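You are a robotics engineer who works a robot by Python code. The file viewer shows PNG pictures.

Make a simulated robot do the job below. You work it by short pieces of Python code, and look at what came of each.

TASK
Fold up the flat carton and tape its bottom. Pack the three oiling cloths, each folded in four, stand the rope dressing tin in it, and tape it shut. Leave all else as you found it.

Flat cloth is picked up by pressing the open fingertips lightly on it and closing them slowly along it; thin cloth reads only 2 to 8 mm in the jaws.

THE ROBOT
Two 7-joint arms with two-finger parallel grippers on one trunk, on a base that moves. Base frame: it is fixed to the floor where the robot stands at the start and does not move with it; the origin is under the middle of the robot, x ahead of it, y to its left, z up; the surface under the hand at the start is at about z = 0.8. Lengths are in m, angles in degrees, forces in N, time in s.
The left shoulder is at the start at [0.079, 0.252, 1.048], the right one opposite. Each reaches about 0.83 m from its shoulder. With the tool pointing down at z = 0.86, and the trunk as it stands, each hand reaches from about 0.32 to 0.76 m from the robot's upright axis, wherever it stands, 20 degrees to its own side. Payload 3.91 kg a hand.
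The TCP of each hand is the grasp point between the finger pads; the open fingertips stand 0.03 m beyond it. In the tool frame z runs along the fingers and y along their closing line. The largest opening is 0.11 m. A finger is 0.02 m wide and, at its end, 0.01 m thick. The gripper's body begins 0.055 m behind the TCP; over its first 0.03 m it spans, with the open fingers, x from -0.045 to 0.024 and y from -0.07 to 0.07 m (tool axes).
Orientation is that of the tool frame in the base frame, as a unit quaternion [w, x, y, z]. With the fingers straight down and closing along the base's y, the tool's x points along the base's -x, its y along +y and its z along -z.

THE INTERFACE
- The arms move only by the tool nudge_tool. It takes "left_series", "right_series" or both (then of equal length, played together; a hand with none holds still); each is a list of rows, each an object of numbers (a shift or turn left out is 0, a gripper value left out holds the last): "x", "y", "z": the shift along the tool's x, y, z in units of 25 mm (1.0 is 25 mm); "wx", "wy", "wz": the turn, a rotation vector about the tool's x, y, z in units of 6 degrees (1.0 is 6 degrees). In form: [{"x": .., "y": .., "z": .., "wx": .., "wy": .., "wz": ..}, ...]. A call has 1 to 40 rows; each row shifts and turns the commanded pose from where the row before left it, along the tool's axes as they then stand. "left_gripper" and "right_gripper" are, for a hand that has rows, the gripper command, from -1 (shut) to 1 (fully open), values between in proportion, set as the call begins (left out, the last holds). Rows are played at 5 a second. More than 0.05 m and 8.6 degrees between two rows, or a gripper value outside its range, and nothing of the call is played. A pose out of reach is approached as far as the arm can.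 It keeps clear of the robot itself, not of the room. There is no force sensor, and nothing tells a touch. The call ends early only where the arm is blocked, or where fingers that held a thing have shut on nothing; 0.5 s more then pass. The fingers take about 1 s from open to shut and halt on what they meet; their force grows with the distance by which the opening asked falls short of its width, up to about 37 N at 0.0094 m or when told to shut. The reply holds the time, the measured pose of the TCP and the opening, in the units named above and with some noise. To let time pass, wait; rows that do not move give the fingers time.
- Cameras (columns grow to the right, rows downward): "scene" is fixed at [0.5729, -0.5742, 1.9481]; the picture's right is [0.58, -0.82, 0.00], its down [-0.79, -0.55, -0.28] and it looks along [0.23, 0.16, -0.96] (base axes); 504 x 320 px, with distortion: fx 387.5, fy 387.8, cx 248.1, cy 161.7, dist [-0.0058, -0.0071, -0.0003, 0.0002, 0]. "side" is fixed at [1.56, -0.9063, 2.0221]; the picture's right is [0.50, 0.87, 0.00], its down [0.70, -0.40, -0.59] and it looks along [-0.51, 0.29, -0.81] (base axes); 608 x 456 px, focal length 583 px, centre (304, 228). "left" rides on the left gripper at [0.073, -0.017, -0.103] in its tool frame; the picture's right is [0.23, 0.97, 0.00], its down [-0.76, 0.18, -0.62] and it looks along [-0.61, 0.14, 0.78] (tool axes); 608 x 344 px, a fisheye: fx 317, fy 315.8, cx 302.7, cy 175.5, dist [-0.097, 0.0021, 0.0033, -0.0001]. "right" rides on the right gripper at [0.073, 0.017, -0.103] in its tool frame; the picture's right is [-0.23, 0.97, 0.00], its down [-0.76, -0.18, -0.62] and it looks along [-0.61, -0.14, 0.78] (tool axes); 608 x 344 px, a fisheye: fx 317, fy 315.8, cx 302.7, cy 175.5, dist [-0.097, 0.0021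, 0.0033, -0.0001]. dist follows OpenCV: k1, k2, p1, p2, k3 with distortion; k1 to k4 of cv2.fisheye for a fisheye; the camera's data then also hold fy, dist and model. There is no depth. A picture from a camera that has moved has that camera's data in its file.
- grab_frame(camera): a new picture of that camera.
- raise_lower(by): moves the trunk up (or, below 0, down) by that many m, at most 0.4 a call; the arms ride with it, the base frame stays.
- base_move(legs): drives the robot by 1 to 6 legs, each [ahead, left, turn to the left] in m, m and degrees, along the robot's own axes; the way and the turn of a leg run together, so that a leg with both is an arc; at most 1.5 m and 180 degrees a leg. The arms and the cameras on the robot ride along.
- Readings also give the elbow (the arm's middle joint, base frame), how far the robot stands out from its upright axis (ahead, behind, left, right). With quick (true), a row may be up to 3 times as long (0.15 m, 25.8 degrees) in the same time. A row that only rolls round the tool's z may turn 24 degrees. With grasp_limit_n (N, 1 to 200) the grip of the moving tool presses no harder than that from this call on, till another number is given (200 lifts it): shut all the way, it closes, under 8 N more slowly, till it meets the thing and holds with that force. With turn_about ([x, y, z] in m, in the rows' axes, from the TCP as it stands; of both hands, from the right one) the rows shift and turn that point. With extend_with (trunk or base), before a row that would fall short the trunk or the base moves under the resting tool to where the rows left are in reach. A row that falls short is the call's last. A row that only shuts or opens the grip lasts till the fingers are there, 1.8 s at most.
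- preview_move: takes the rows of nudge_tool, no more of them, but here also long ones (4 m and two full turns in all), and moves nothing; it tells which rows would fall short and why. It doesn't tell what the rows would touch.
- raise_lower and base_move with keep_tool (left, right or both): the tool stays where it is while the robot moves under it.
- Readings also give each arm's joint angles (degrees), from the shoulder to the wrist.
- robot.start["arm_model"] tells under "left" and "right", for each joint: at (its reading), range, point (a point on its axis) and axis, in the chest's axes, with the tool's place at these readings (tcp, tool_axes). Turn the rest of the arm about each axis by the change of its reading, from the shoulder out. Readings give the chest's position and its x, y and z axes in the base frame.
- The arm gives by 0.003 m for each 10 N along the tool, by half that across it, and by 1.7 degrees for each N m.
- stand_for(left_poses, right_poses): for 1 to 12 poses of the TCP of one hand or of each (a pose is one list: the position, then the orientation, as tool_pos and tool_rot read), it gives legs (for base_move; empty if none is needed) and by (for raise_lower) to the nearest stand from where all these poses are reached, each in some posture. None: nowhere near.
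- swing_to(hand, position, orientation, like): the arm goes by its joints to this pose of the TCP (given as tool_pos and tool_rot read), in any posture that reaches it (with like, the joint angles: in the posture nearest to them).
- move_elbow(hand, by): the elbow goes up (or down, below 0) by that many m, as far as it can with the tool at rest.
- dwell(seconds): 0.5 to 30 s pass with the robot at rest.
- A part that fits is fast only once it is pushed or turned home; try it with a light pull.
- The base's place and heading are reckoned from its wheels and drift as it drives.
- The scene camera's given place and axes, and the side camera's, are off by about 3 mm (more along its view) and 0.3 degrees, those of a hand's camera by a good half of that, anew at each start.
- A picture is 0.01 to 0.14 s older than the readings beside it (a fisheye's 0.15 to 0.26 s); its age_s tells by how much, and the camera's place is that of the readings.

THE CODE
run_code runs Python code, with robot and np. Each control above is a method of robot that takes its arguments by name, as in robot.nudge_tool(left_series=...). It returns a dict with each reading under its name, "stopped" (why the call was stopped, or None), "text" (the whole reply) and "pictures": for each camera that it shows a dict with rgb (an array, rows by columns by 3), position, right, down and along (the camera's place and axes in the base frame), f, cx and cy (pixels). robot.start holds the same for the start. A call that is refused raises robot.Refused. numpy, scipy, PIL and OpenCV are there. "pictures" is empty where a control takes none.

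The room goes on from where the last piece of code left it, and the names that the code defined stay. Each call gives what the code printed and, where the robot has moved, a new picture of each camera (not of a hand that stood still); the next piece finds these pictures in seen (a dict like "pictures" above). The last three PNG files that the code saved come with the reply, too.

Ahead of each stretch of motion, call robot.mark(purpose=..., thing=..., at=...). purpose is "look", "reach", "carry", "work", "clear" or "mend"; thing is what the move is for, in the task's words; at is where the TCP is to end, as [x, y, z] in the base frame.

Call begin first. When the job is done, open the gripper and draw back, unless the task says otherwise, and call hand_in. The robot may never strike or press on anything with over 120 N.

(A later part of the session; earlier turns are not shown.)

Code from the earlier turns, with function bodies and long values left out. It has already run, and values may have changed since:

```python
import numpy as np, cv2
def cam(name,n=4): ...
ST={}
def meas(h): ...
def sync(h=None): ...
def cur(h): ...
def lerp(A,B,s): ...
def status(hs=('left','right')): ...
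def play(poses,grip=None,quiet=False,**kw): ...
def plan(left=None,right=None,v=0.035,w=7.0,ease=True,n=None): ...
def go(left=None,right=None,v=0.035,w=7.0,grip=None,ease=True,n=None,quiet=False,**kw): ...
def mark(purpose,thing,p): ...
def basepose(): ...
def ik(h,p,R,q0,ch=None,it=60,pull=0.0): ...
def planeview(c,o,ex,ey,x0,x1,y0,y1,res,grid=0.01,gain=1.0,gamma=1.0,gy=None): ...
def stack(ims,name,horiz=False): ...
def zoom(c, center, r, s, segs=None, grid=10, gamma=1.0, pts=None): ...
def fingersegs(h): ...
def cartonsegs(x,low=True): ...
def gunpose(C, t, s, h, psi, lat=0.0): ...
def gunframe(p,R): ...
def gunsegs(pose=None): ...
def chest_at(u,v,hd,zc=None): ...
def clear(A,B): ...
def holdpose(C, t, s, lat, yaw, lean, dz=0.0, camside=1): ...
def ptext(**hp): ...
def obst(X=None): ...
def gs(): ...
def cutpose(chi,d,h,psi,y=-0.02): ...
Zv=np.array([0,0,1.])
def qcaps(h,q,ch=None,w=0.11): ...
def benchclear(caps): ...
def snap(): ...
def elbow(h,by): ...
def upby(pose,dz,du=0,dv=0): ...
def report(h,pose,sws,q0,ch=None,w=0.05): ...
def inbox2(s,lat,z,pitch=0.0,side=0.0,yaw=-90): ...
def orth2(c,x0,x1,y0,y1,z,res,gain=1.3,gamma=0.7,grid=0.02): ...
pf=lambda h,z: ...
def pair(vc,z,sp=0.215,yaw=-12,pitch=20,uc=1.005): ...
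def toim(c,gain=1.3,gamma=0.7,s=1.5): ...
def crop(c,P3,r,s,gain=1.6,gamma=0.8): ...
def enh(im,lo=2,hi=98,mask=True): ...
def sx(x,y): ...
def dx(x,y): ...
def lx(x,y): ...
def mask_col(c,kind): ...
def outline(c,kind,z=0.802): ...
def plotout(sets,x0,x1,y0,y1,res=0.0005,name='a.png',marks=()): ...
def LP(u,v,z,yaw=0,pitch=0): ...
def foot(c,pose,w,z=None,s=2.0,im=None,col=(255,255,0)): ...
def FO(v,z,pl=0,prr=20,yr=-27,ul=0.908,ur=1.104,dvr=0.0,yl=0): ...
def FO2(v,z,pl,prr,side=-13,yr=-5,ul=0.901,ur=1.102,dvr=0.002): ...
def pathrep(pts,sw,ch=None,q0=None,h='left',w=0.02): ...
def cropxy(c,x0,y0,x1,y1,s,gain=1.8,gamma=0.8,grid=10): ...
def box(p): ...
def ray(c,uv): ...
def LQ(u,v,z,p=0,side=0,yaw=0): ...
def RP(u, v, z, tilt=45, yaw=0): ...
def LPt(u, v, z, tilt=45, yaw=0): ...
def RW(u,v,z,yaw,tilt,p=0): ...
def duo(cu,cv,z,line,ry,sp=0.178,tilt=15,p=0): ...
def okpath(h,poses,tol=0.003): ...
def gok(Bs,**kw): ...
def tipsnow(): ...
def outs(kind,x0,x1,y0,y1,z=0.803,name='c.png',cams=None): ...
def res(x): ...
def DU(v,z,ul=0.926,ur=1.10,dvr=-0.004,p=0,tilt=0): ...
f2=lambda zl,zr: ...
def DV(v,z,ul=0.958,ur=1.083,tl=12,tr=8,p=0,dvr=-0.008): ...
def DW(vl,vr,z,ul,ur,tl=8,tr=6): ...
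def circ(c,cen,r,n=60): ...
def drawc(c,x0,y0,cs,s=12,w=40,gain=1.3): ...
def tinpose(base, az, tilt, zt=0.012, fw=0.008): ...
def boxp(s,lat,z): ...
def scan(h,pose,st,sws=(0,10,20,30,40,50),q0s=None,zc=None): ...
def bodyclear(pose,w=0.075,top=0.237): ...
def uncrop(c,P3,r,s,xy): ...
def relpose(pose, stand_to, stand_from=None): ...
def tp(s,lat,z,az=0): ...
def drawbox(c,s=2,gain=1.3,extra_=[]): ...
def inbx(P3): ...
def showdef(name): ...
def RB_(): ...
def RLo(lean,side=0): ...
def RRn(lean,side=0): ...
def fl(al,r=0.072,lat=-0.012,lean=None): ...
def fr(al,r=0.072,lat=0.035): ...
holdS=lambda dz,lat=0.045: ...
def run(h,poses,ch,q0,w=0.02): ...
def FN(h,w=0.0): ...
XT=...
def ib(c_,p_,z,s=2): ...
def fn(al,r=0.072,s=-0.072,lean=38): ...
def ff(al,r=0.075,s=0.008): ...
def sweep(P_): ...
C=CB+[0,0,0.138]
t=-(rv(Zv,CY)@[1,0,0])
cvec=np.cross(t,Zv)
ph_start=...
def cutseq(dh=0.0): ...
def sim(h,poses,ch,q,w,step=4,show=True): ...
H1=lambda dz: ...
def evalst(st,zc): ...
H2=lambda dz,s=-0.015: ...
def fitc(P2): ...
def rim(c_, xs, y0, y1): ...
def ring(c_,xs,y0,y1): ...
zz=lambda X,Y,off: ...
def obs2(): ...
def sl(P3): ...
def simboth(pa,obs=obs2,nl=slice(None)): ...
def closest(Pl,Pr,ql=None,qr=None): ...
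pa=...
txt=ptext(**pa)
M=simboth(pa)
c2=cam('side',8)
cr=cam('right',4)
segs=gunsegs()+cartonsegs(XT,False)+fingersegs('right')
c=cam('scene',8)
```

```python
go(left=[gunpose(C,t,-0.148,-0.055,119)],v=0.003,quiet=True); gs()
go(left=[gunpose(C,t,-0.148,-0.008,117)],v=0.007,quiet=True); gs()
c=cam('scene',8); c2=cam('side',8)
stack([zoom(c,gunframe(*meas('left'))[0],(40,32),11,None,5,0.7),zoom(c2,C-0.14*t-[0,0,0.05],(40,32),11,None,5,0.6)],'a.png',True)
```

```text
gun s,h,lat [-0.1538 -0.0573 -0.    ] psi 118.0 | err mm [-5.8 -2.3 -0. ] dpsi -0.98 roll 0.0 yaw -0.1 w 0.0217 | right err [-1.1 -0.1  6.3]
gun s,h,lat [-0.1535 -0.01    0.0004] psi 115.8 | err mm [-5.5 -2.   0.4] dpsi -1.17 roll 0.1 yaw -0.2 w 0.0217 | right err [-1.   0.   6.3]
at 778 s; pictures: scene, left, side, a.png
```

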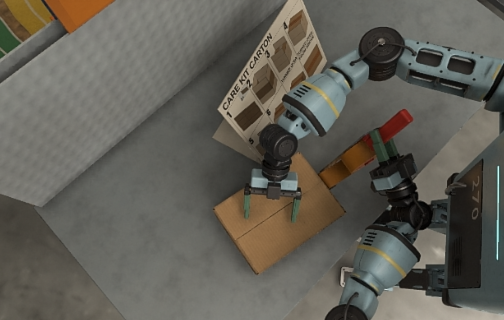

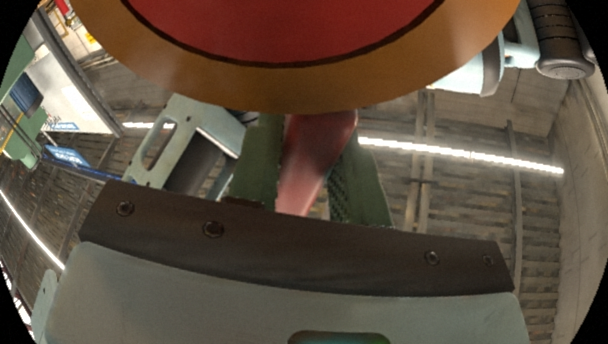

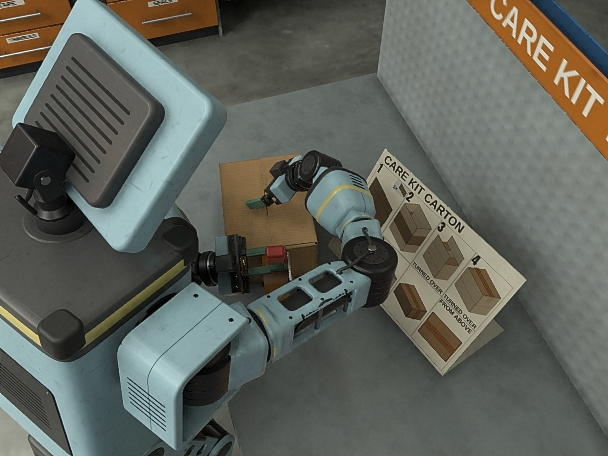

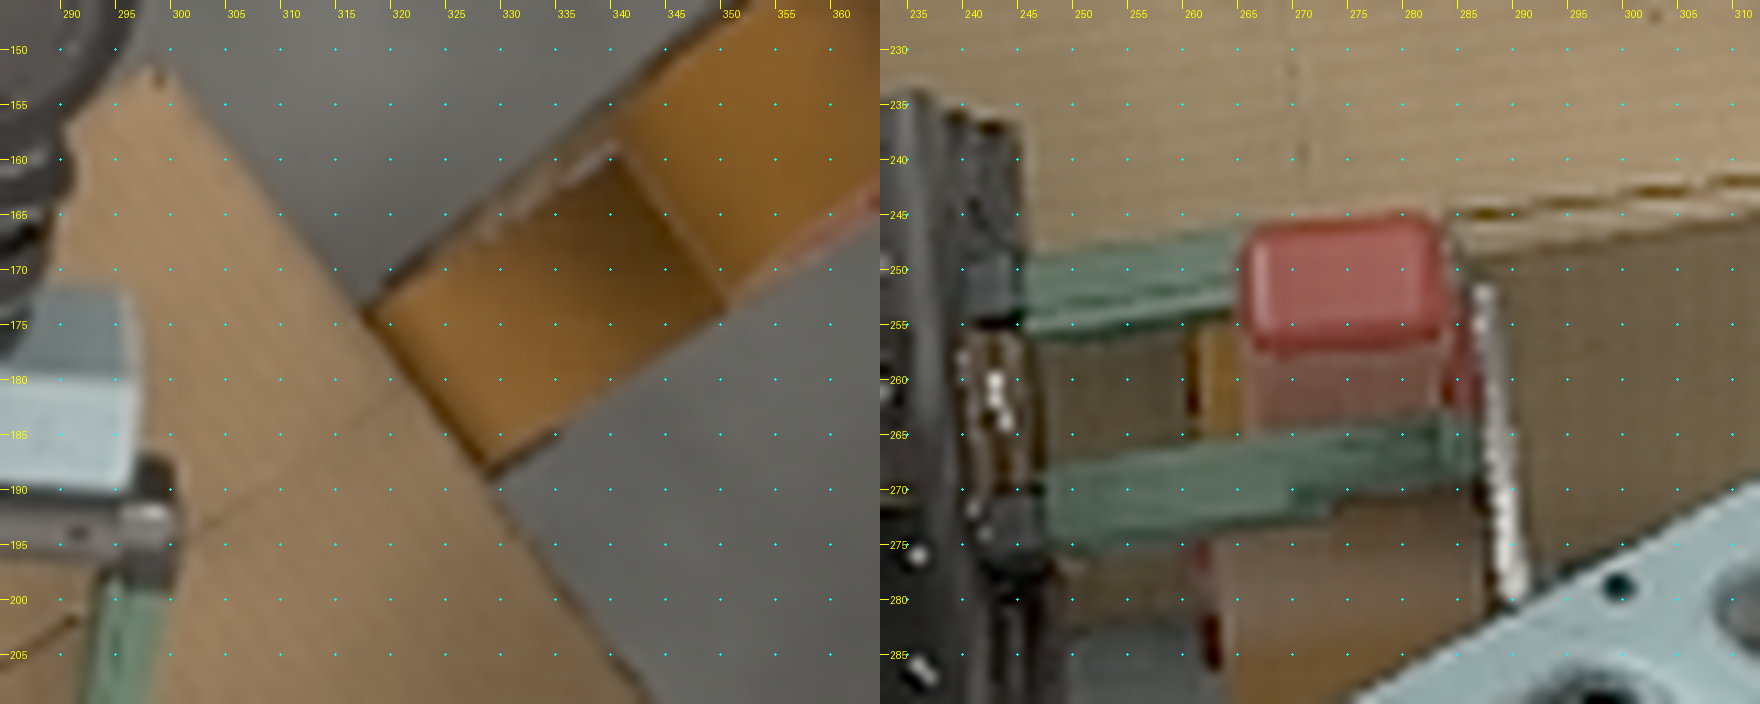

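```python
go(left=[gunpose(C,t,*g) for g in [(-0.149,0.002,116),(-0.147,0.008,114),(-0.141,0.0115,111),(-0.130,0.010,106),(-0.118,0.0075,102)]],v=0.008,w=3,quiet=True); gs()
c=cam('scene',8); c2=cam('side',8); cr=cam('right',4)
stack([zoom(c,gunframe(*meas('left'))[0],(40,32),11,None,5,0.7),zoom(c2,C-0.14*t-[0,0,0.03],(40,32),11,None,5,0.6)],'a.png',True)
toim(cr,1.6,0.8,2).save('b.png')
```

```text
gun s,h,lat [-0.1147  0.0125  0.0017] psi 103.3 | err mm [3.3 5.  1.7] dpsi 1.31 roll 0.4 yaw -0.0 w 0.0217 | right err [-1.2 -0.3  6.2]
at 781 s; pictures: scene, left, side, a.png, b.png
```

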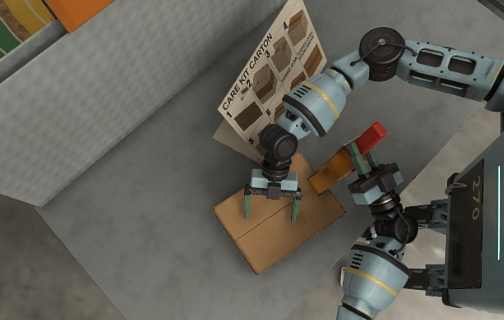

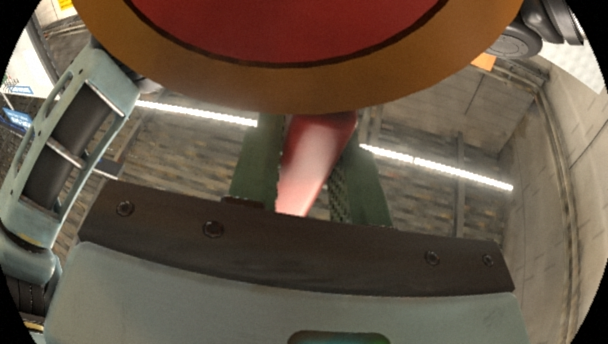

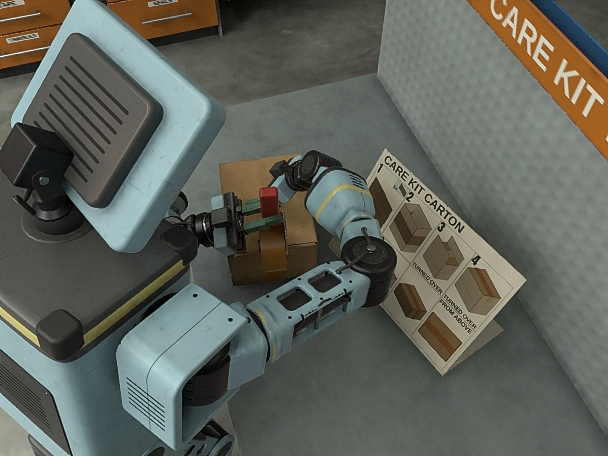

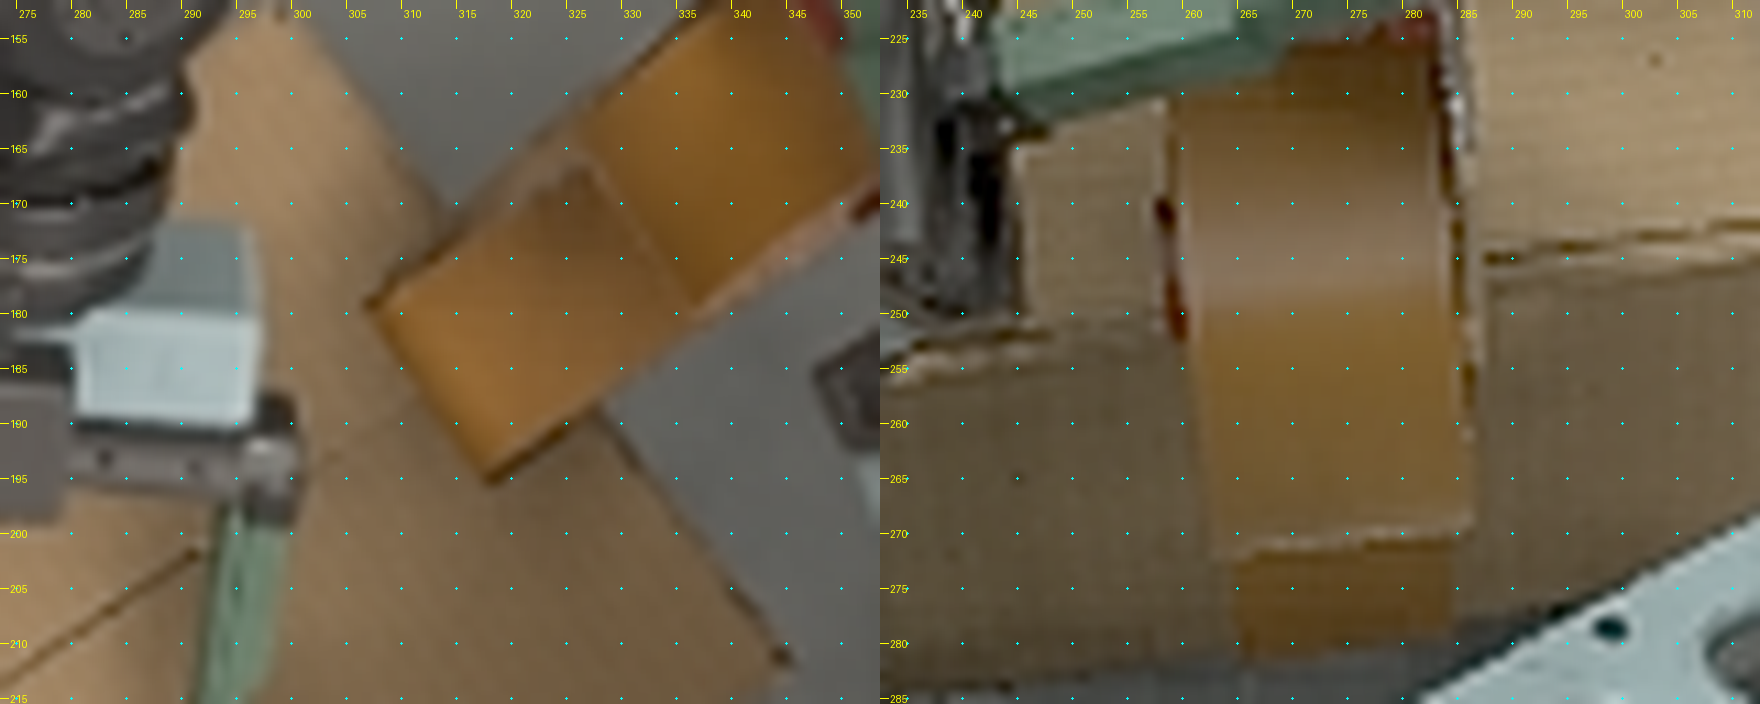

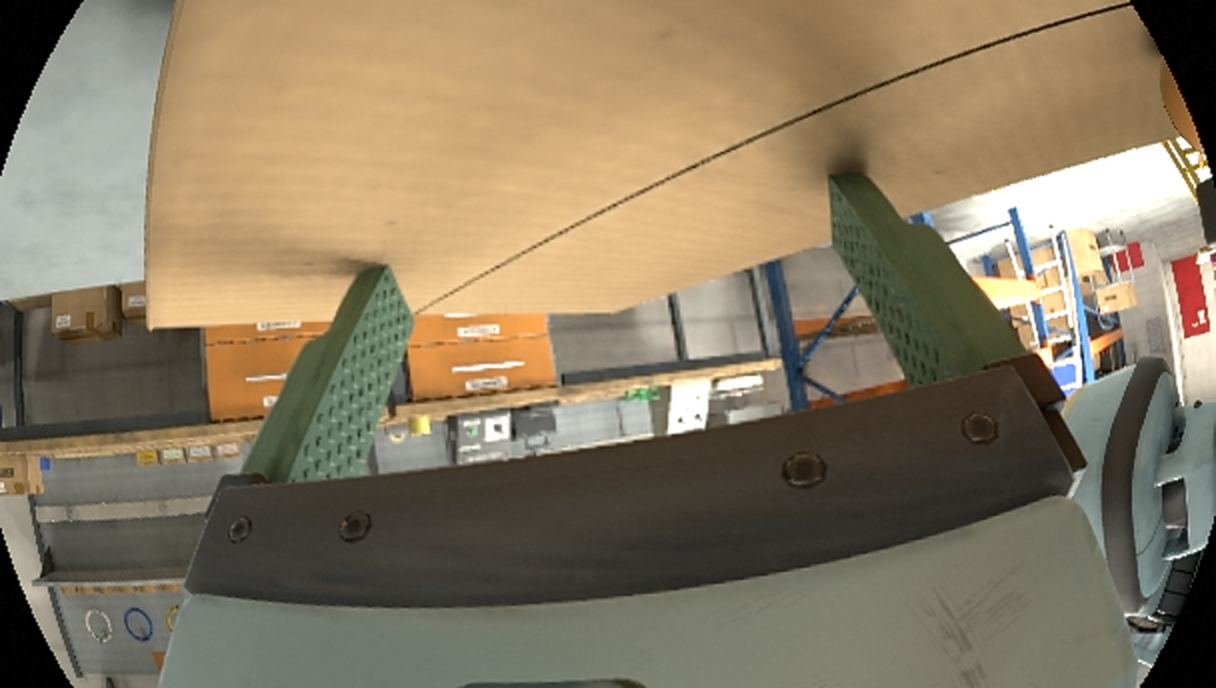

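```python
status(); gs()
pR,RR_=cur('right')
pa=plan(left=[gunpose(C,t,-0.118,0.007,102),gunpose(C,t,-0.118,0.007,101),gunpose(C,t,-0.117,0.007,94),gunpose(C,t,-0.115,0.007,86)],
        right=[(pR+[0,0,0.025]+0.01*cvec,RR_),lerp((pR+[0,0,0.035]+0.03*cvec,RR_),H2(0.03),0.6),H2(0.025),H2(-0.004)],v=0.02,w=6)
txt=ptext(**pa); print(len(pa['left']),txt)
M=simboth(pa,obst); print(M[:,0].round(3),M[:,2].round(3))
print(closest(pa['left'][-1],pa['right'][-1]))
def guncaps2(p,R):
    # tighter model: the roll as a ring of thin capsules
    o,G=gunframe(p,R); P3=lambda a,b,c=0:o+G@np.array([a,b,c])
    out=[(P3(0.165,0.03),P3(0.285,0.03),0.02),(P3(0,0,-.015),P3(0,0,.015),0.015),(P3(0,0,.026),P3(0.16,0.02,.026),0.008),(P3(0.011,0.027,.026),P3(0.106,0.07,.026),0.008)]
    for k in range(10):
        a,b=0.106+0.043*np.cos(k*0.628),0.06+0.043*np.sin(k*0.628); out.append((P3(a,b,-0.02),P3(a,b,0.02),0.012))
    return out
qr,e=ik('right',*H2(0),np.array(ST['right_joint angles']),it=200,pull=0.1); cpr=qcaps('right',qr,None,0.11)
print([round(float(clear(guncaps2(*g)+qcaps('left',ik('left',*g,np.array(ST['left_joint angles']),it=150,pull=0.1)[0],None,0.022)[3:],cpr)),3) for g in [gunpose(C,t,*x) for x in ph_start[8:14]]])
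```

```text
left p [0.682  0.1672 1.1352] z [0.24  0.91  0.339] x [-0.153  0.38  -0.912] err mm [1.1 0.3 3.2] deg 1.4 w 0.0217 q [76.7, 17.3, -101.1, 123.4, -54.4, -60.6, 89.1] elb [ 0.35 -0.12  1.09]
right p [0.4763 0.2236 0.967 ] z [-0.537 -0.473 -0.698] x [ 0.517  0.47  -0.716] err mm [-1.2 -0.3  6.2] deg 0.8 w 0.1094 q [89.4, 21.4, -94.0, 74.9, 119.3, -47.7, -59.8] elb [0.88 0.29 1.17]
gun s,h,lat [-0.1147  0.0125  0.0017] psi 103.3 | err mm [3.3 5.  1.7] dpsi 1.31 roll 0.4 yaw -0.0 w 0.0217 | right err [-1.2 -0.3  6.2]
11 every row is in reach
mutual, L-obs, R-card, bench, -e [ 0.026  0.311  0.028  0.13  -0.   ] [ 60.  23. -82. 124. -53. -47.  96.] [  90.   11.  -86.   48.  111.  -88. -100.]
[0.026 0.036 0.044 0.05  0.054 0.05  0.046 0.045 0.046 0.042 0.04 ] [0.106 0.107 0.095 0.083 0.073 0.062 0.055 0.048 0.042 0.033 0.028]
(np.float64(0.04), 11, 7, 1, array([0.82, 0.27, 1.18]))
[0.047, 0.029, 0.041, 0.03, 0.06, 0.091]
at 781 s; pictures: scene, side
```

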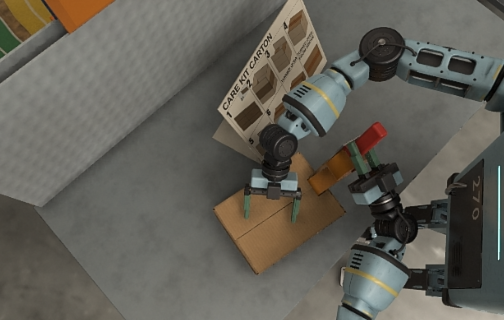

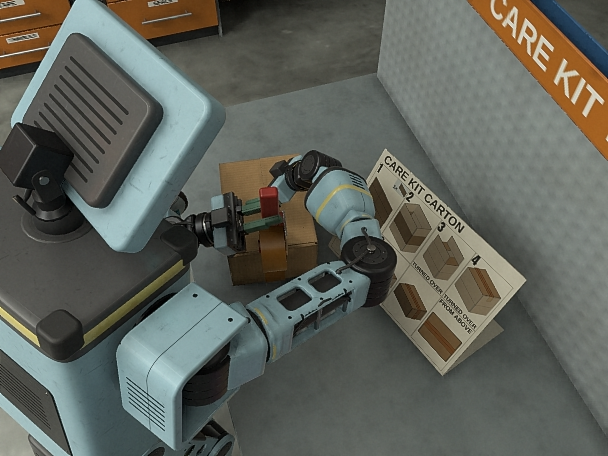

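```python
mark('work','long top flaps',H2(-0.004)[0])
ok=play(pa); gs()
c=cam('scene',8); c2=cam('side',8); cr=cam('right',4)
stack([zoom(c,(295,190),(85,80),5.4,None,10,0.7),zoom(c2,(270,220),(70,80),5.4,None,10,0.7)],'a.png',True)
toim(cr,1.6,0.8,2).save('b.png')
```

```text
left p [0.625  0.1765 1.149 ] z [0.144 0.925 0.351] x [ 0.103  0.339 -0.935] err mm [ 0.3 -0.2  5.4] deg 1.4 w 0.0217 q [74.6, 23.7, -94.7, 124.1, -53.5, -57.9, 104.6] elb [ 0.33 -0.15  1.09]
right p [0.5255 0.2873 0.9716] z [-0.094 -0.505 -0.858] x [ 0.142  0.846 -0.514] err mm [-0.7 -0.9  6.7] deg 0.4 w 0.1094 q [94.5, 11.8, -95.4, 48.8, 119.8, -84.0, -101.2] elb [0.82 0.27 1.19]
gun s,h,lat [-0.1108  0.0129  0.0018] psi 87.3 | err mm [4.2 5.9 1.8] dpsi 1.32 roll 0.6 yaw 0.1 w 0.0217 | right err [-0.7 -0.9  6.7]
at 784 s; pictures: scene, right, left, side, a.png, b.png
```

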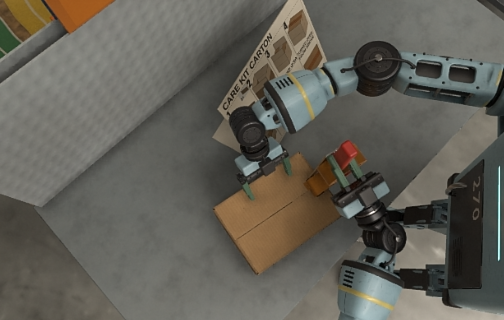

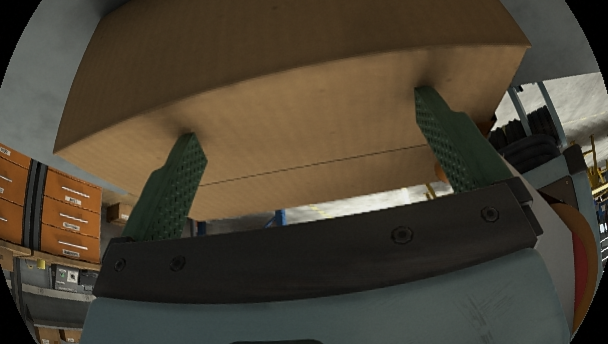

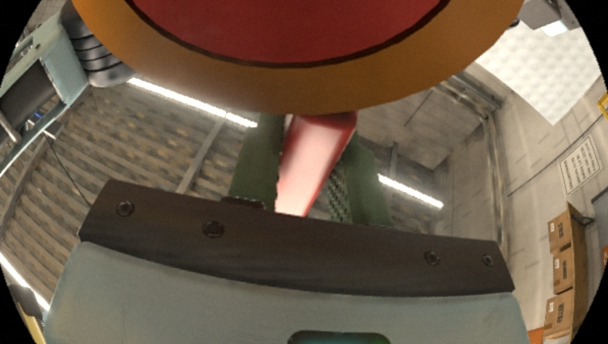

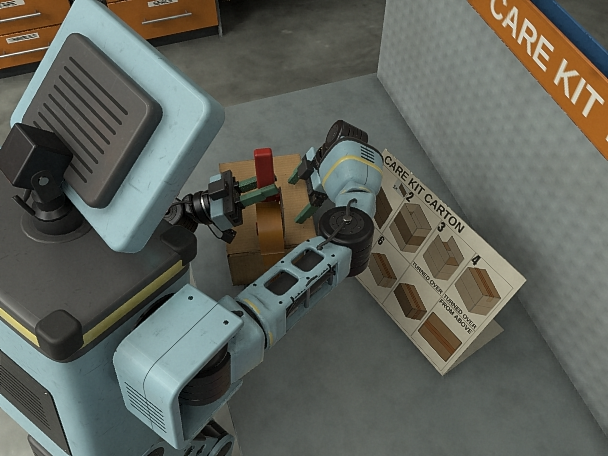

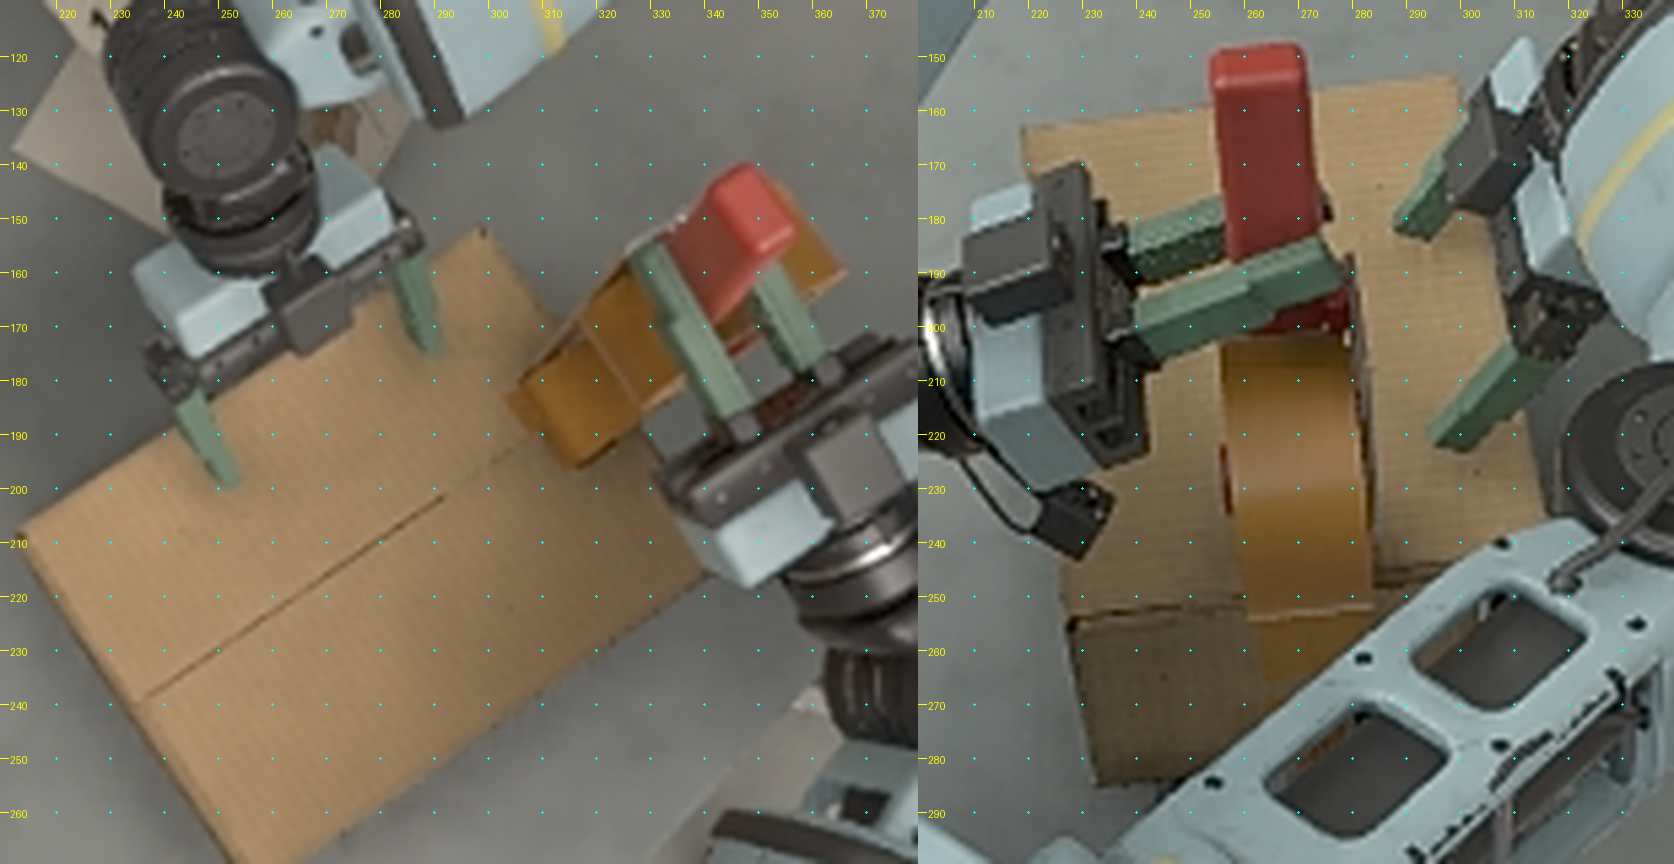

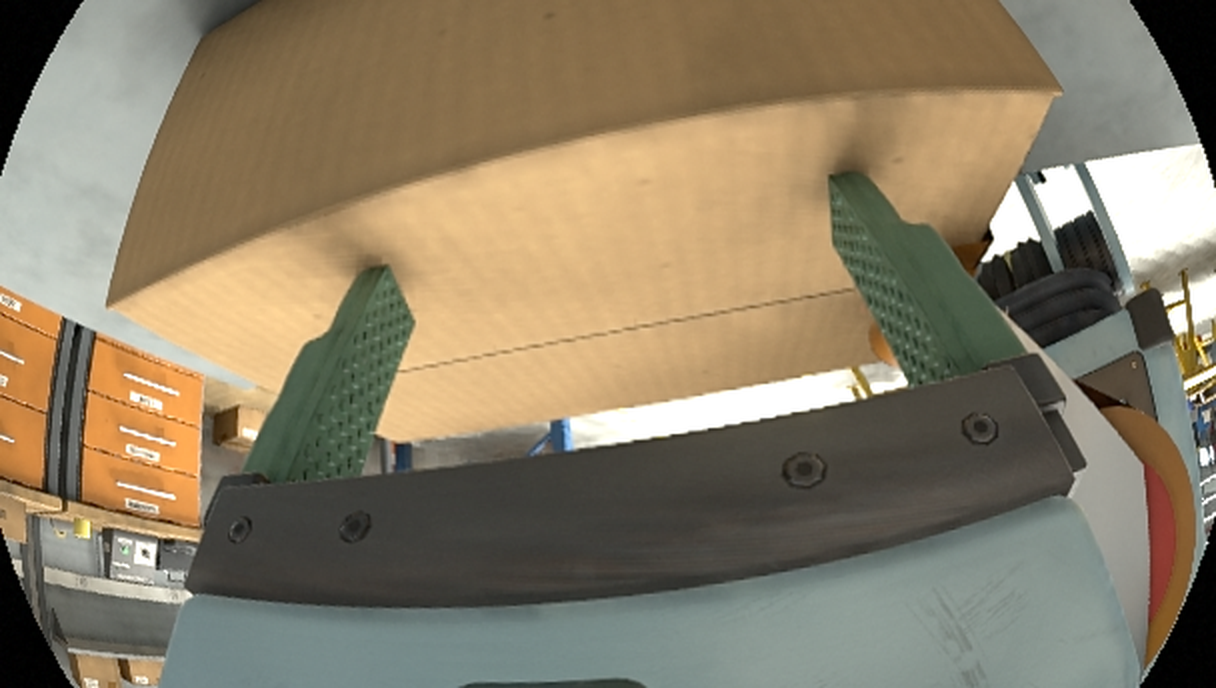

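```python
top=[gunpose(C,t,s,0.007,p_) for s,p_ in[(-0.06,80),(0.0,73),(0.06,65),(0.122,55)]]
endw=[gunpose(C,t,*g) for g in[(0.140,0.007,44),(0.150,0.005,32),(0.158,0.0,20),(0.162,-0.008,6),(0.162,-0.018,0),(0.156,-0.05,0)]]
txt=ptext(left=plan(left=top+endw,v=0.03,w=6)['left']); print(txt)
pa=plan(left=top,v=0.014,w=3); M=simboth(pa,obst)
mark('work','tape on carton top',top[-1][0])
ok=play(pa); gs()
c=cam('scene',8); c2=cam('side',8); cr=cam('right',4)
stack([zoom(c,(275,210),(85,80),5.4,gunsegs(),10,0.7),zoom(c2,(270,205),(70,90),4.8,None,10,0.7)],'a.png',True)
toim(cr,1.6,0.8,2).save('b.png')
```

```text
every row is in reach
mutual, L-obs, R-card, bench, -e [ 0.016  0.295  0.028  0.129 -0.   ] [ 48.  29. -34.  90. -29.   4. 110.] [  90.   11.  -86.   48.  111.  -88. -100.]
left p [0.2892 0.2345 1.1273] z [-0.036  0.958  0.283] x [ 0.604  0.247 -0.757] err mm [ 1.  -1.2  3.7] deg 1.1 w 0.0217 q [49.1, 30.5, -35.8, 90.6, -6.0, 2.8, 88.9] elb [ 0.34 -0.25  1.02]
gun s,h,lat [0.1176 0.0124 0.0003] psi 54.0 | err mm [-4.4  5.4  0.3] dpsi -1.03 roll 0.4 yaw 0.0 w 0.0217 | right err [-0.7 -0.9  6.7]
at 791 s; pictures: scene, left, side, a.png, b.png
```

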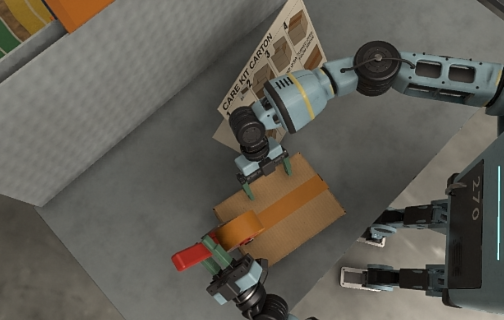

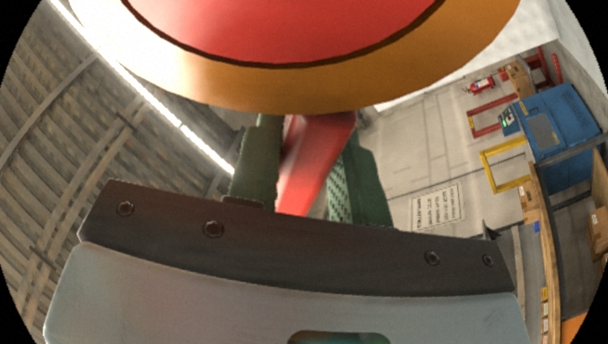

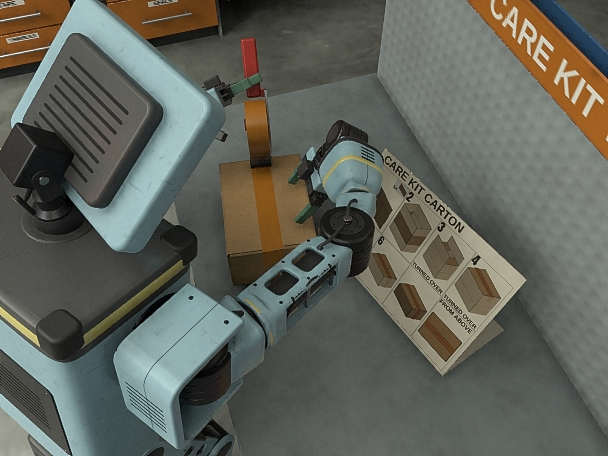

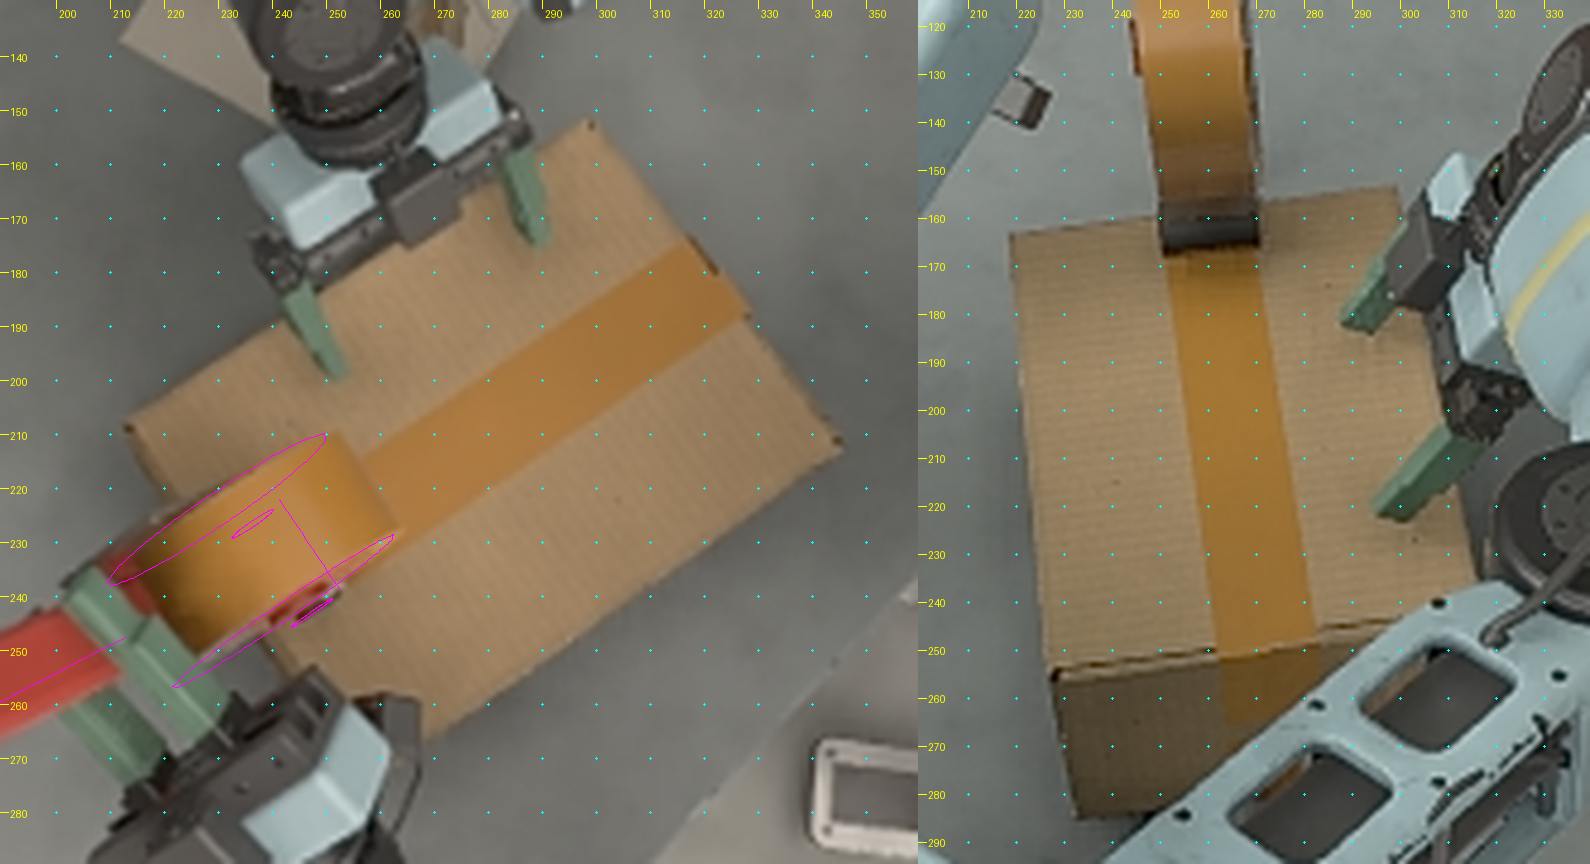

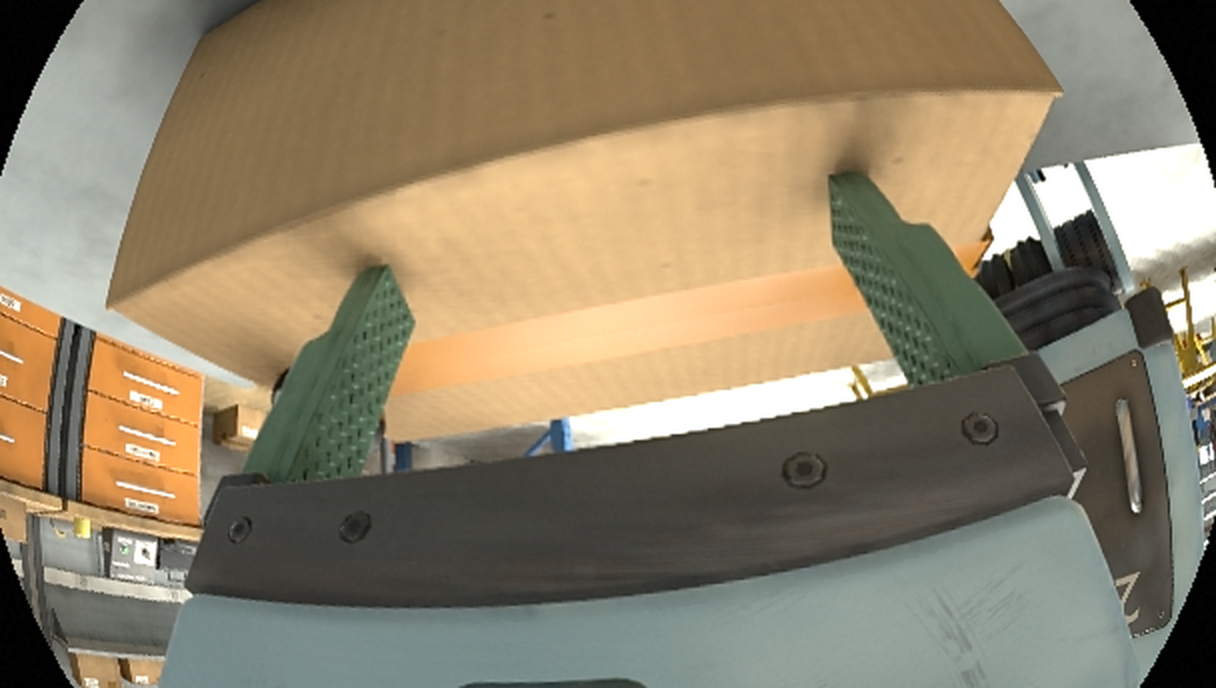

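```python
go(left=[gunpose(C,t,*g) for g in[(0.140,0.007,45),(0.150,0.005,33),(0.158,0.0,20),(0.162,-0.008,8),(0.161,-0.015,2)]],v=0.016,w=4,quiet=True); gs()
go(left=[gunpose(C,t,0.153,-0.015,0)],v=0.004,quiet=True); gs(); status(['left'])
c=cam('scene',8); c2=cam('side',8)
o,G=gunframe(*meas('left'))
stack([zoom(c,o,(50,40),9,gunsegs(),10,0.7),zoom(c2,o+[0,0,0.03],(50,40),9,gunsegs(),10,0.7)],'a.png',True)
```

```text
gun s,h,lat [ 0.1627 -0.0184 -0.0018] psi 3.0 | err mm [ 1.7 -3.4 -1.8] dpsi 1.01 roll 0.2 yaw -0.0 w 0.0217 | right err [-0.7 -0.9  6.6]
gun s,h,lat [ 0.1608 -0.0196 -0.0017] psi 1.5 | err mm [ 7.8 -4.6 -1.7] dpsi 1.48 roll -0.2 yaw 0.8 w 0.0217 | right err [ 0.4 -0.5  6.6]
left p [0.1433 0.2567 0.9535] z [-0.188  0.982  0.006] x [ 0.982  0.188 -0.025] err mm [-7.4 -3.1  0.5] deg 1.7 w 0.0217 q [65.4, 24.8, -58.7, 38.1, 15.8, 24.3, 128.8] elb [ 0.33 -0.17  1.06]
at 796 s; pictures: scene, left, side, a.png
```

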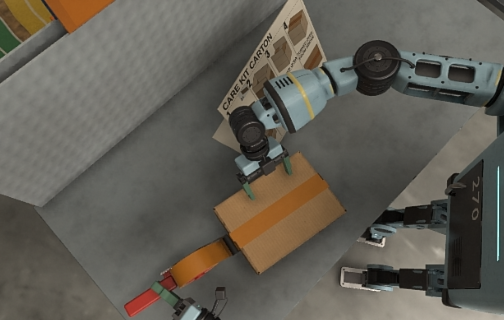

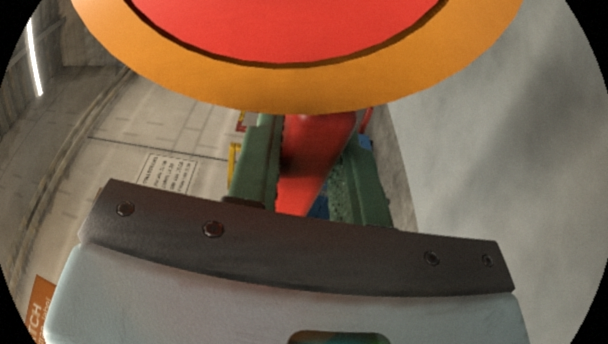

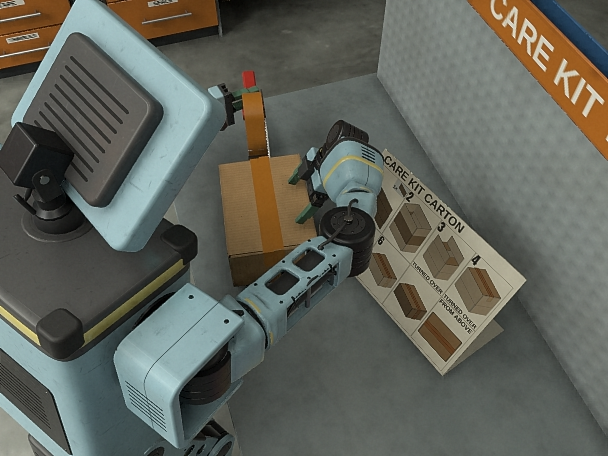

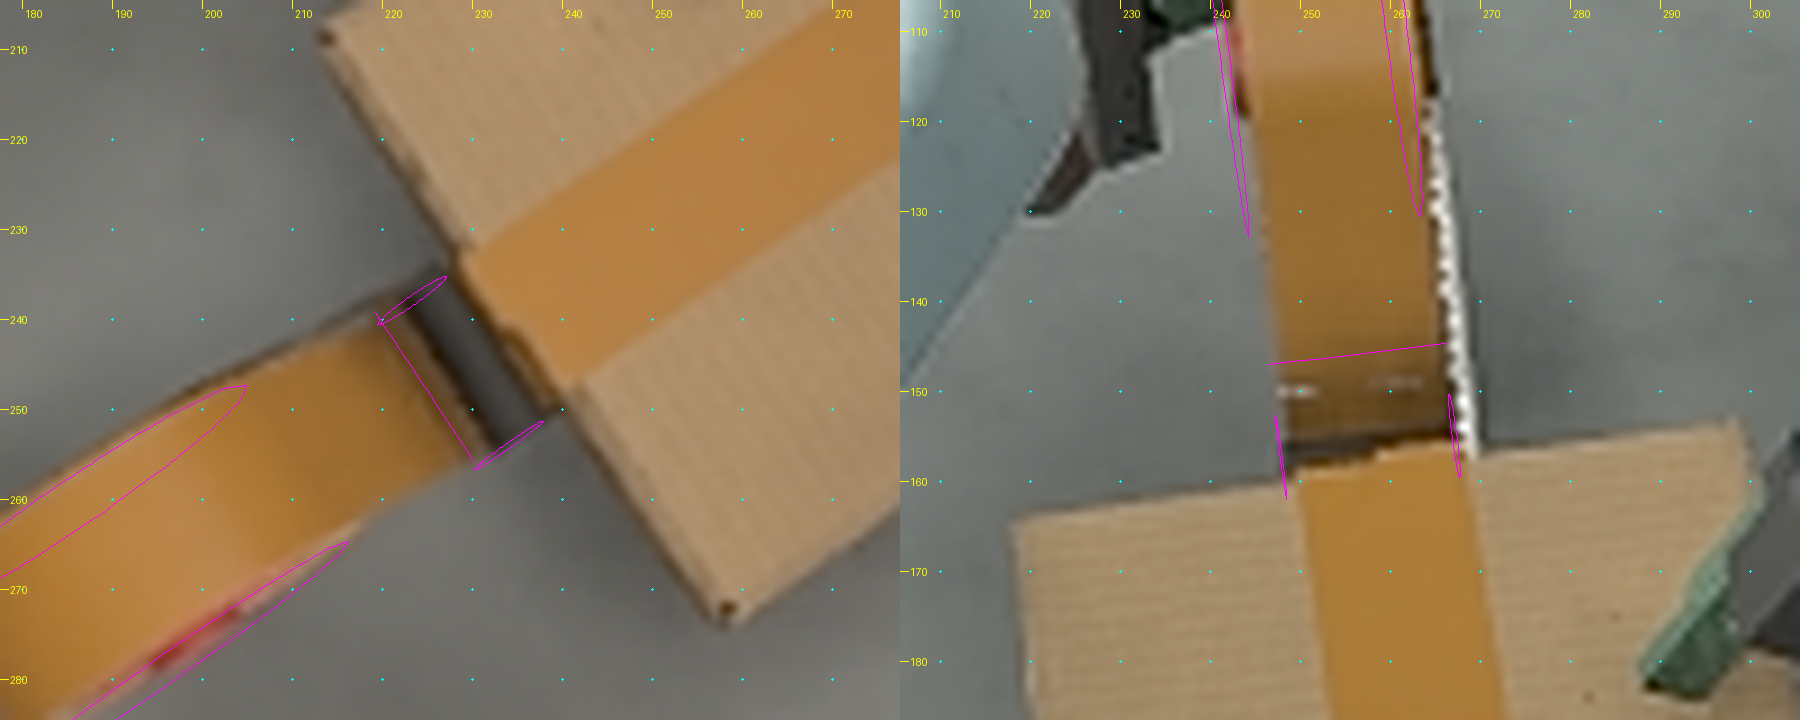

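```python
go(left=[gunpose(C,t,0.1555,-0.024,0),gunpose(C,t,0.1555,-0.049,0)],v=0.007,quiet=True); gs(); status(['left'])
c=cam('scene',8); c2=cam('side',8)
o,G=gunframe(*meas('left'))
stack([zoom(c,o,(50,40),9,gunsegs(),10,0.7),planeview(c,C+0.143*t,-cvec,Zv,-0.11,0.11,-0.14,0.03,0.00025,0.02,gamma=0.6)],'a.png',True)
```

```text
gun s,h,lat [ 0.1603 -0.0522 -0.0023] psi 1.3 | err mm [ 4.8 -3.2 -2.3] dpsi 1.33 roll -0.1 yaw 0.5 w 0.0217 | right err [ 0.4 -0.5  6.6]
left p [0.1437 0.2571 0.9204] z [-0.183  0.983  0.006] x [ 0.983  0.183 -0.023] err mm [-4.6 -3.1  1.4] deg 1.4 w 0.0217 q [67.8, 16.5, -60.9, 18.7, 14.7, 36.0, 130.3] elb [ 0.36 -0.13  1.06]
at 797 s; pictures: scene, left, side, a.png
```

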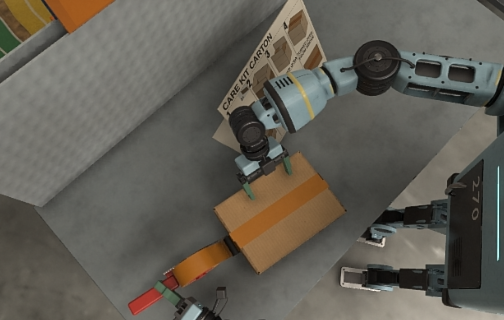

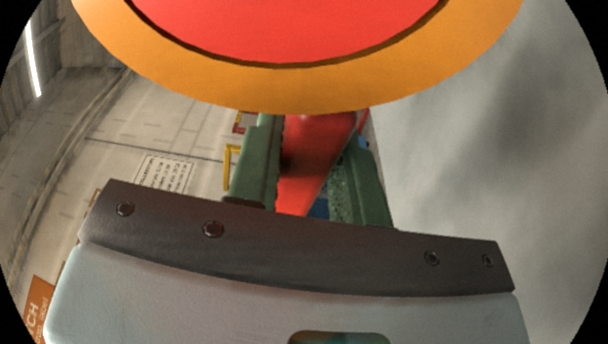

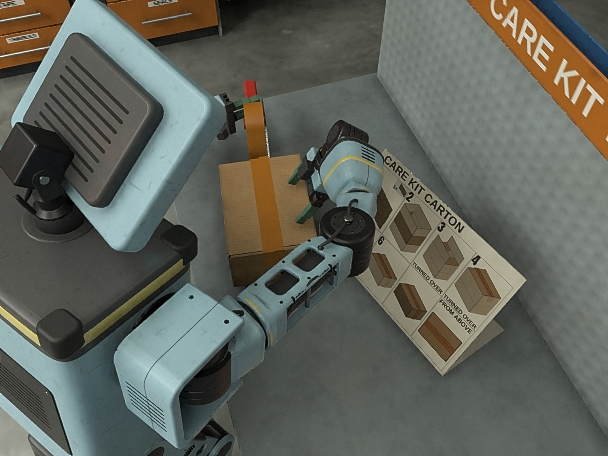

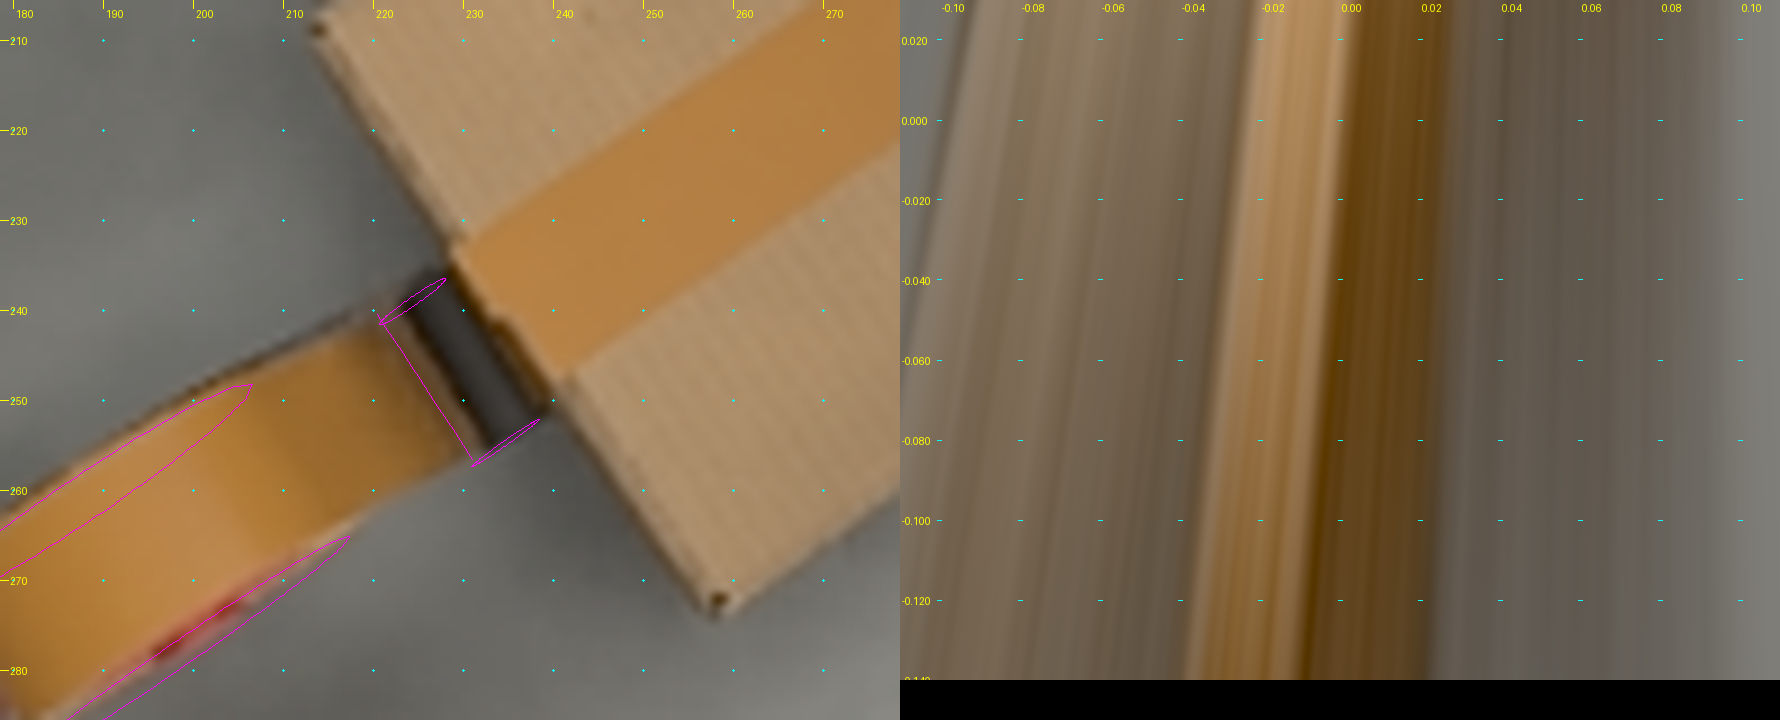

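```python
pg=cutpose(0,0.04,-0.066,20,0)
pa=plan(left=[gunpose(C,t,0.166,-0.054,6),pg],right=[upby(cur('right'),0.001),upby(cur('right'),0.002)],v=0.015,w=5)
txt=ptext(**pa); print(txt)
ST2=(0.56,-0.20,98)
p0,h0=basepose(); ql=np.array(ST['left_joint angles']); qr=np.array(ST['right_joint angles'])
for k in np.linspace(0,1,6):
    u,v=p0*(1-k)+np.array(ST2[:2])*k; hd=h0*(1-k)+ST2[2]*k; ch=chest_at(u,v,hd)
    ql,el=ik('left',*pg,ql,ch,it=150,pull=0.1); qr,er=ik('right',*cur('right'),qr,ch,it=150,pull=0.1)
    print('%.2f %.2f %.0f'%(u,v,hd),ql.round(0),'%.4f'%el,qr.round(0),'%.4f'%er,'bench %.3f card %.3f'%(benchclear(qcaps('left',ql,ch,0.022)).min(),clear(qcaps('right',qr,ch,0.11),obst())))
if 'every row' in txt:
    mark('work','cut the tape',pg[0]); play(pa); gs()
    pre=snap(); c=pre['S']
    o,G=gunframe(*meas('left'))
    zoom(c,o,(50,40),9,gunsegs(),10,0.7).save('a.png')
```

```text
every row is in reach
0.80 -0.18 126 [ 68.  19. -55.  25.  12.  37. 113.] 0.0000 [  93.   12.  -93.   49.  117.  -85. -100.] 0.0000 bench 0.072 card 0.028
0.75 -0.19 121 [ 52.  31. -41.  58.  18.  20. 100.] 0.0000 [  93.   12.  -92.   53.  115.  -86. -102.] 0.0000 bench 0.072 card 0.028
0.70 -0.19 115 [ 37.  33. -26.  75.  20.  11.  89.] 0.0000 [  93.   11.  -92.   55.  115.  -88. -104.] 0.0000 bench 0.072 card 0.028
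0.65 -0.19 109 [ 24.  29. -12.  88.  20.   4.  82.] 0.0000 [  93.   11.  -93.   56.  114.  -89. -107.] 0.0000 bench 0.072 card 0.028
0.61 -0.20 104 [14. 22. -2. 98. 17. -1. 76.] 0.0000 [  94.    9.  -95.   55.  115.  -91. -112.] 0.0000 bench 0.072 card 0.028
0.56 -0.20 98 [  7.  14.   5. 106.  13.  -4.  73.] 0.0000 [  95.    7.  -97.   53.  116.  -93. -117.] 0.0000 bench 0.068 card 0.028
left p [0.1404 0.2612 0.9671] z [-0.153  0.98   0.123] x [ 0.928  0.185 -0.323] err mm [ 1.4 -0.7 -0.5] deg 0.4 w 0.0217 q [68.0, 18.8, -56.0, 23.9, 13.1, 38.1, 112.1] elb [ 0.35 -0.14  1.07]
right p [0.5267 0.2877 0.9716] z [-0.088 -0.507 -0.857] x [ 0.138  0.846 -0.515] err mm [ 0.4 -0.5  4.7] deg 0.6 w 0.1094 q [94.6, 12.0, -95.4, 49.1, 119.7, -84.2, -101.4] elb [0.83 0.27 1.19]
gun s,h,lat [ 0.1858 -0.067  -0.0001] psi 20.2 | err mm [-1.2 -1.  -0.1] dpsi 0.21 roll 0.3 yaw -0.1 w 0.0217 | right err [ 0.4 -0.5  4.7]
at 799 s; pictures: scene, left, side, a.png
```

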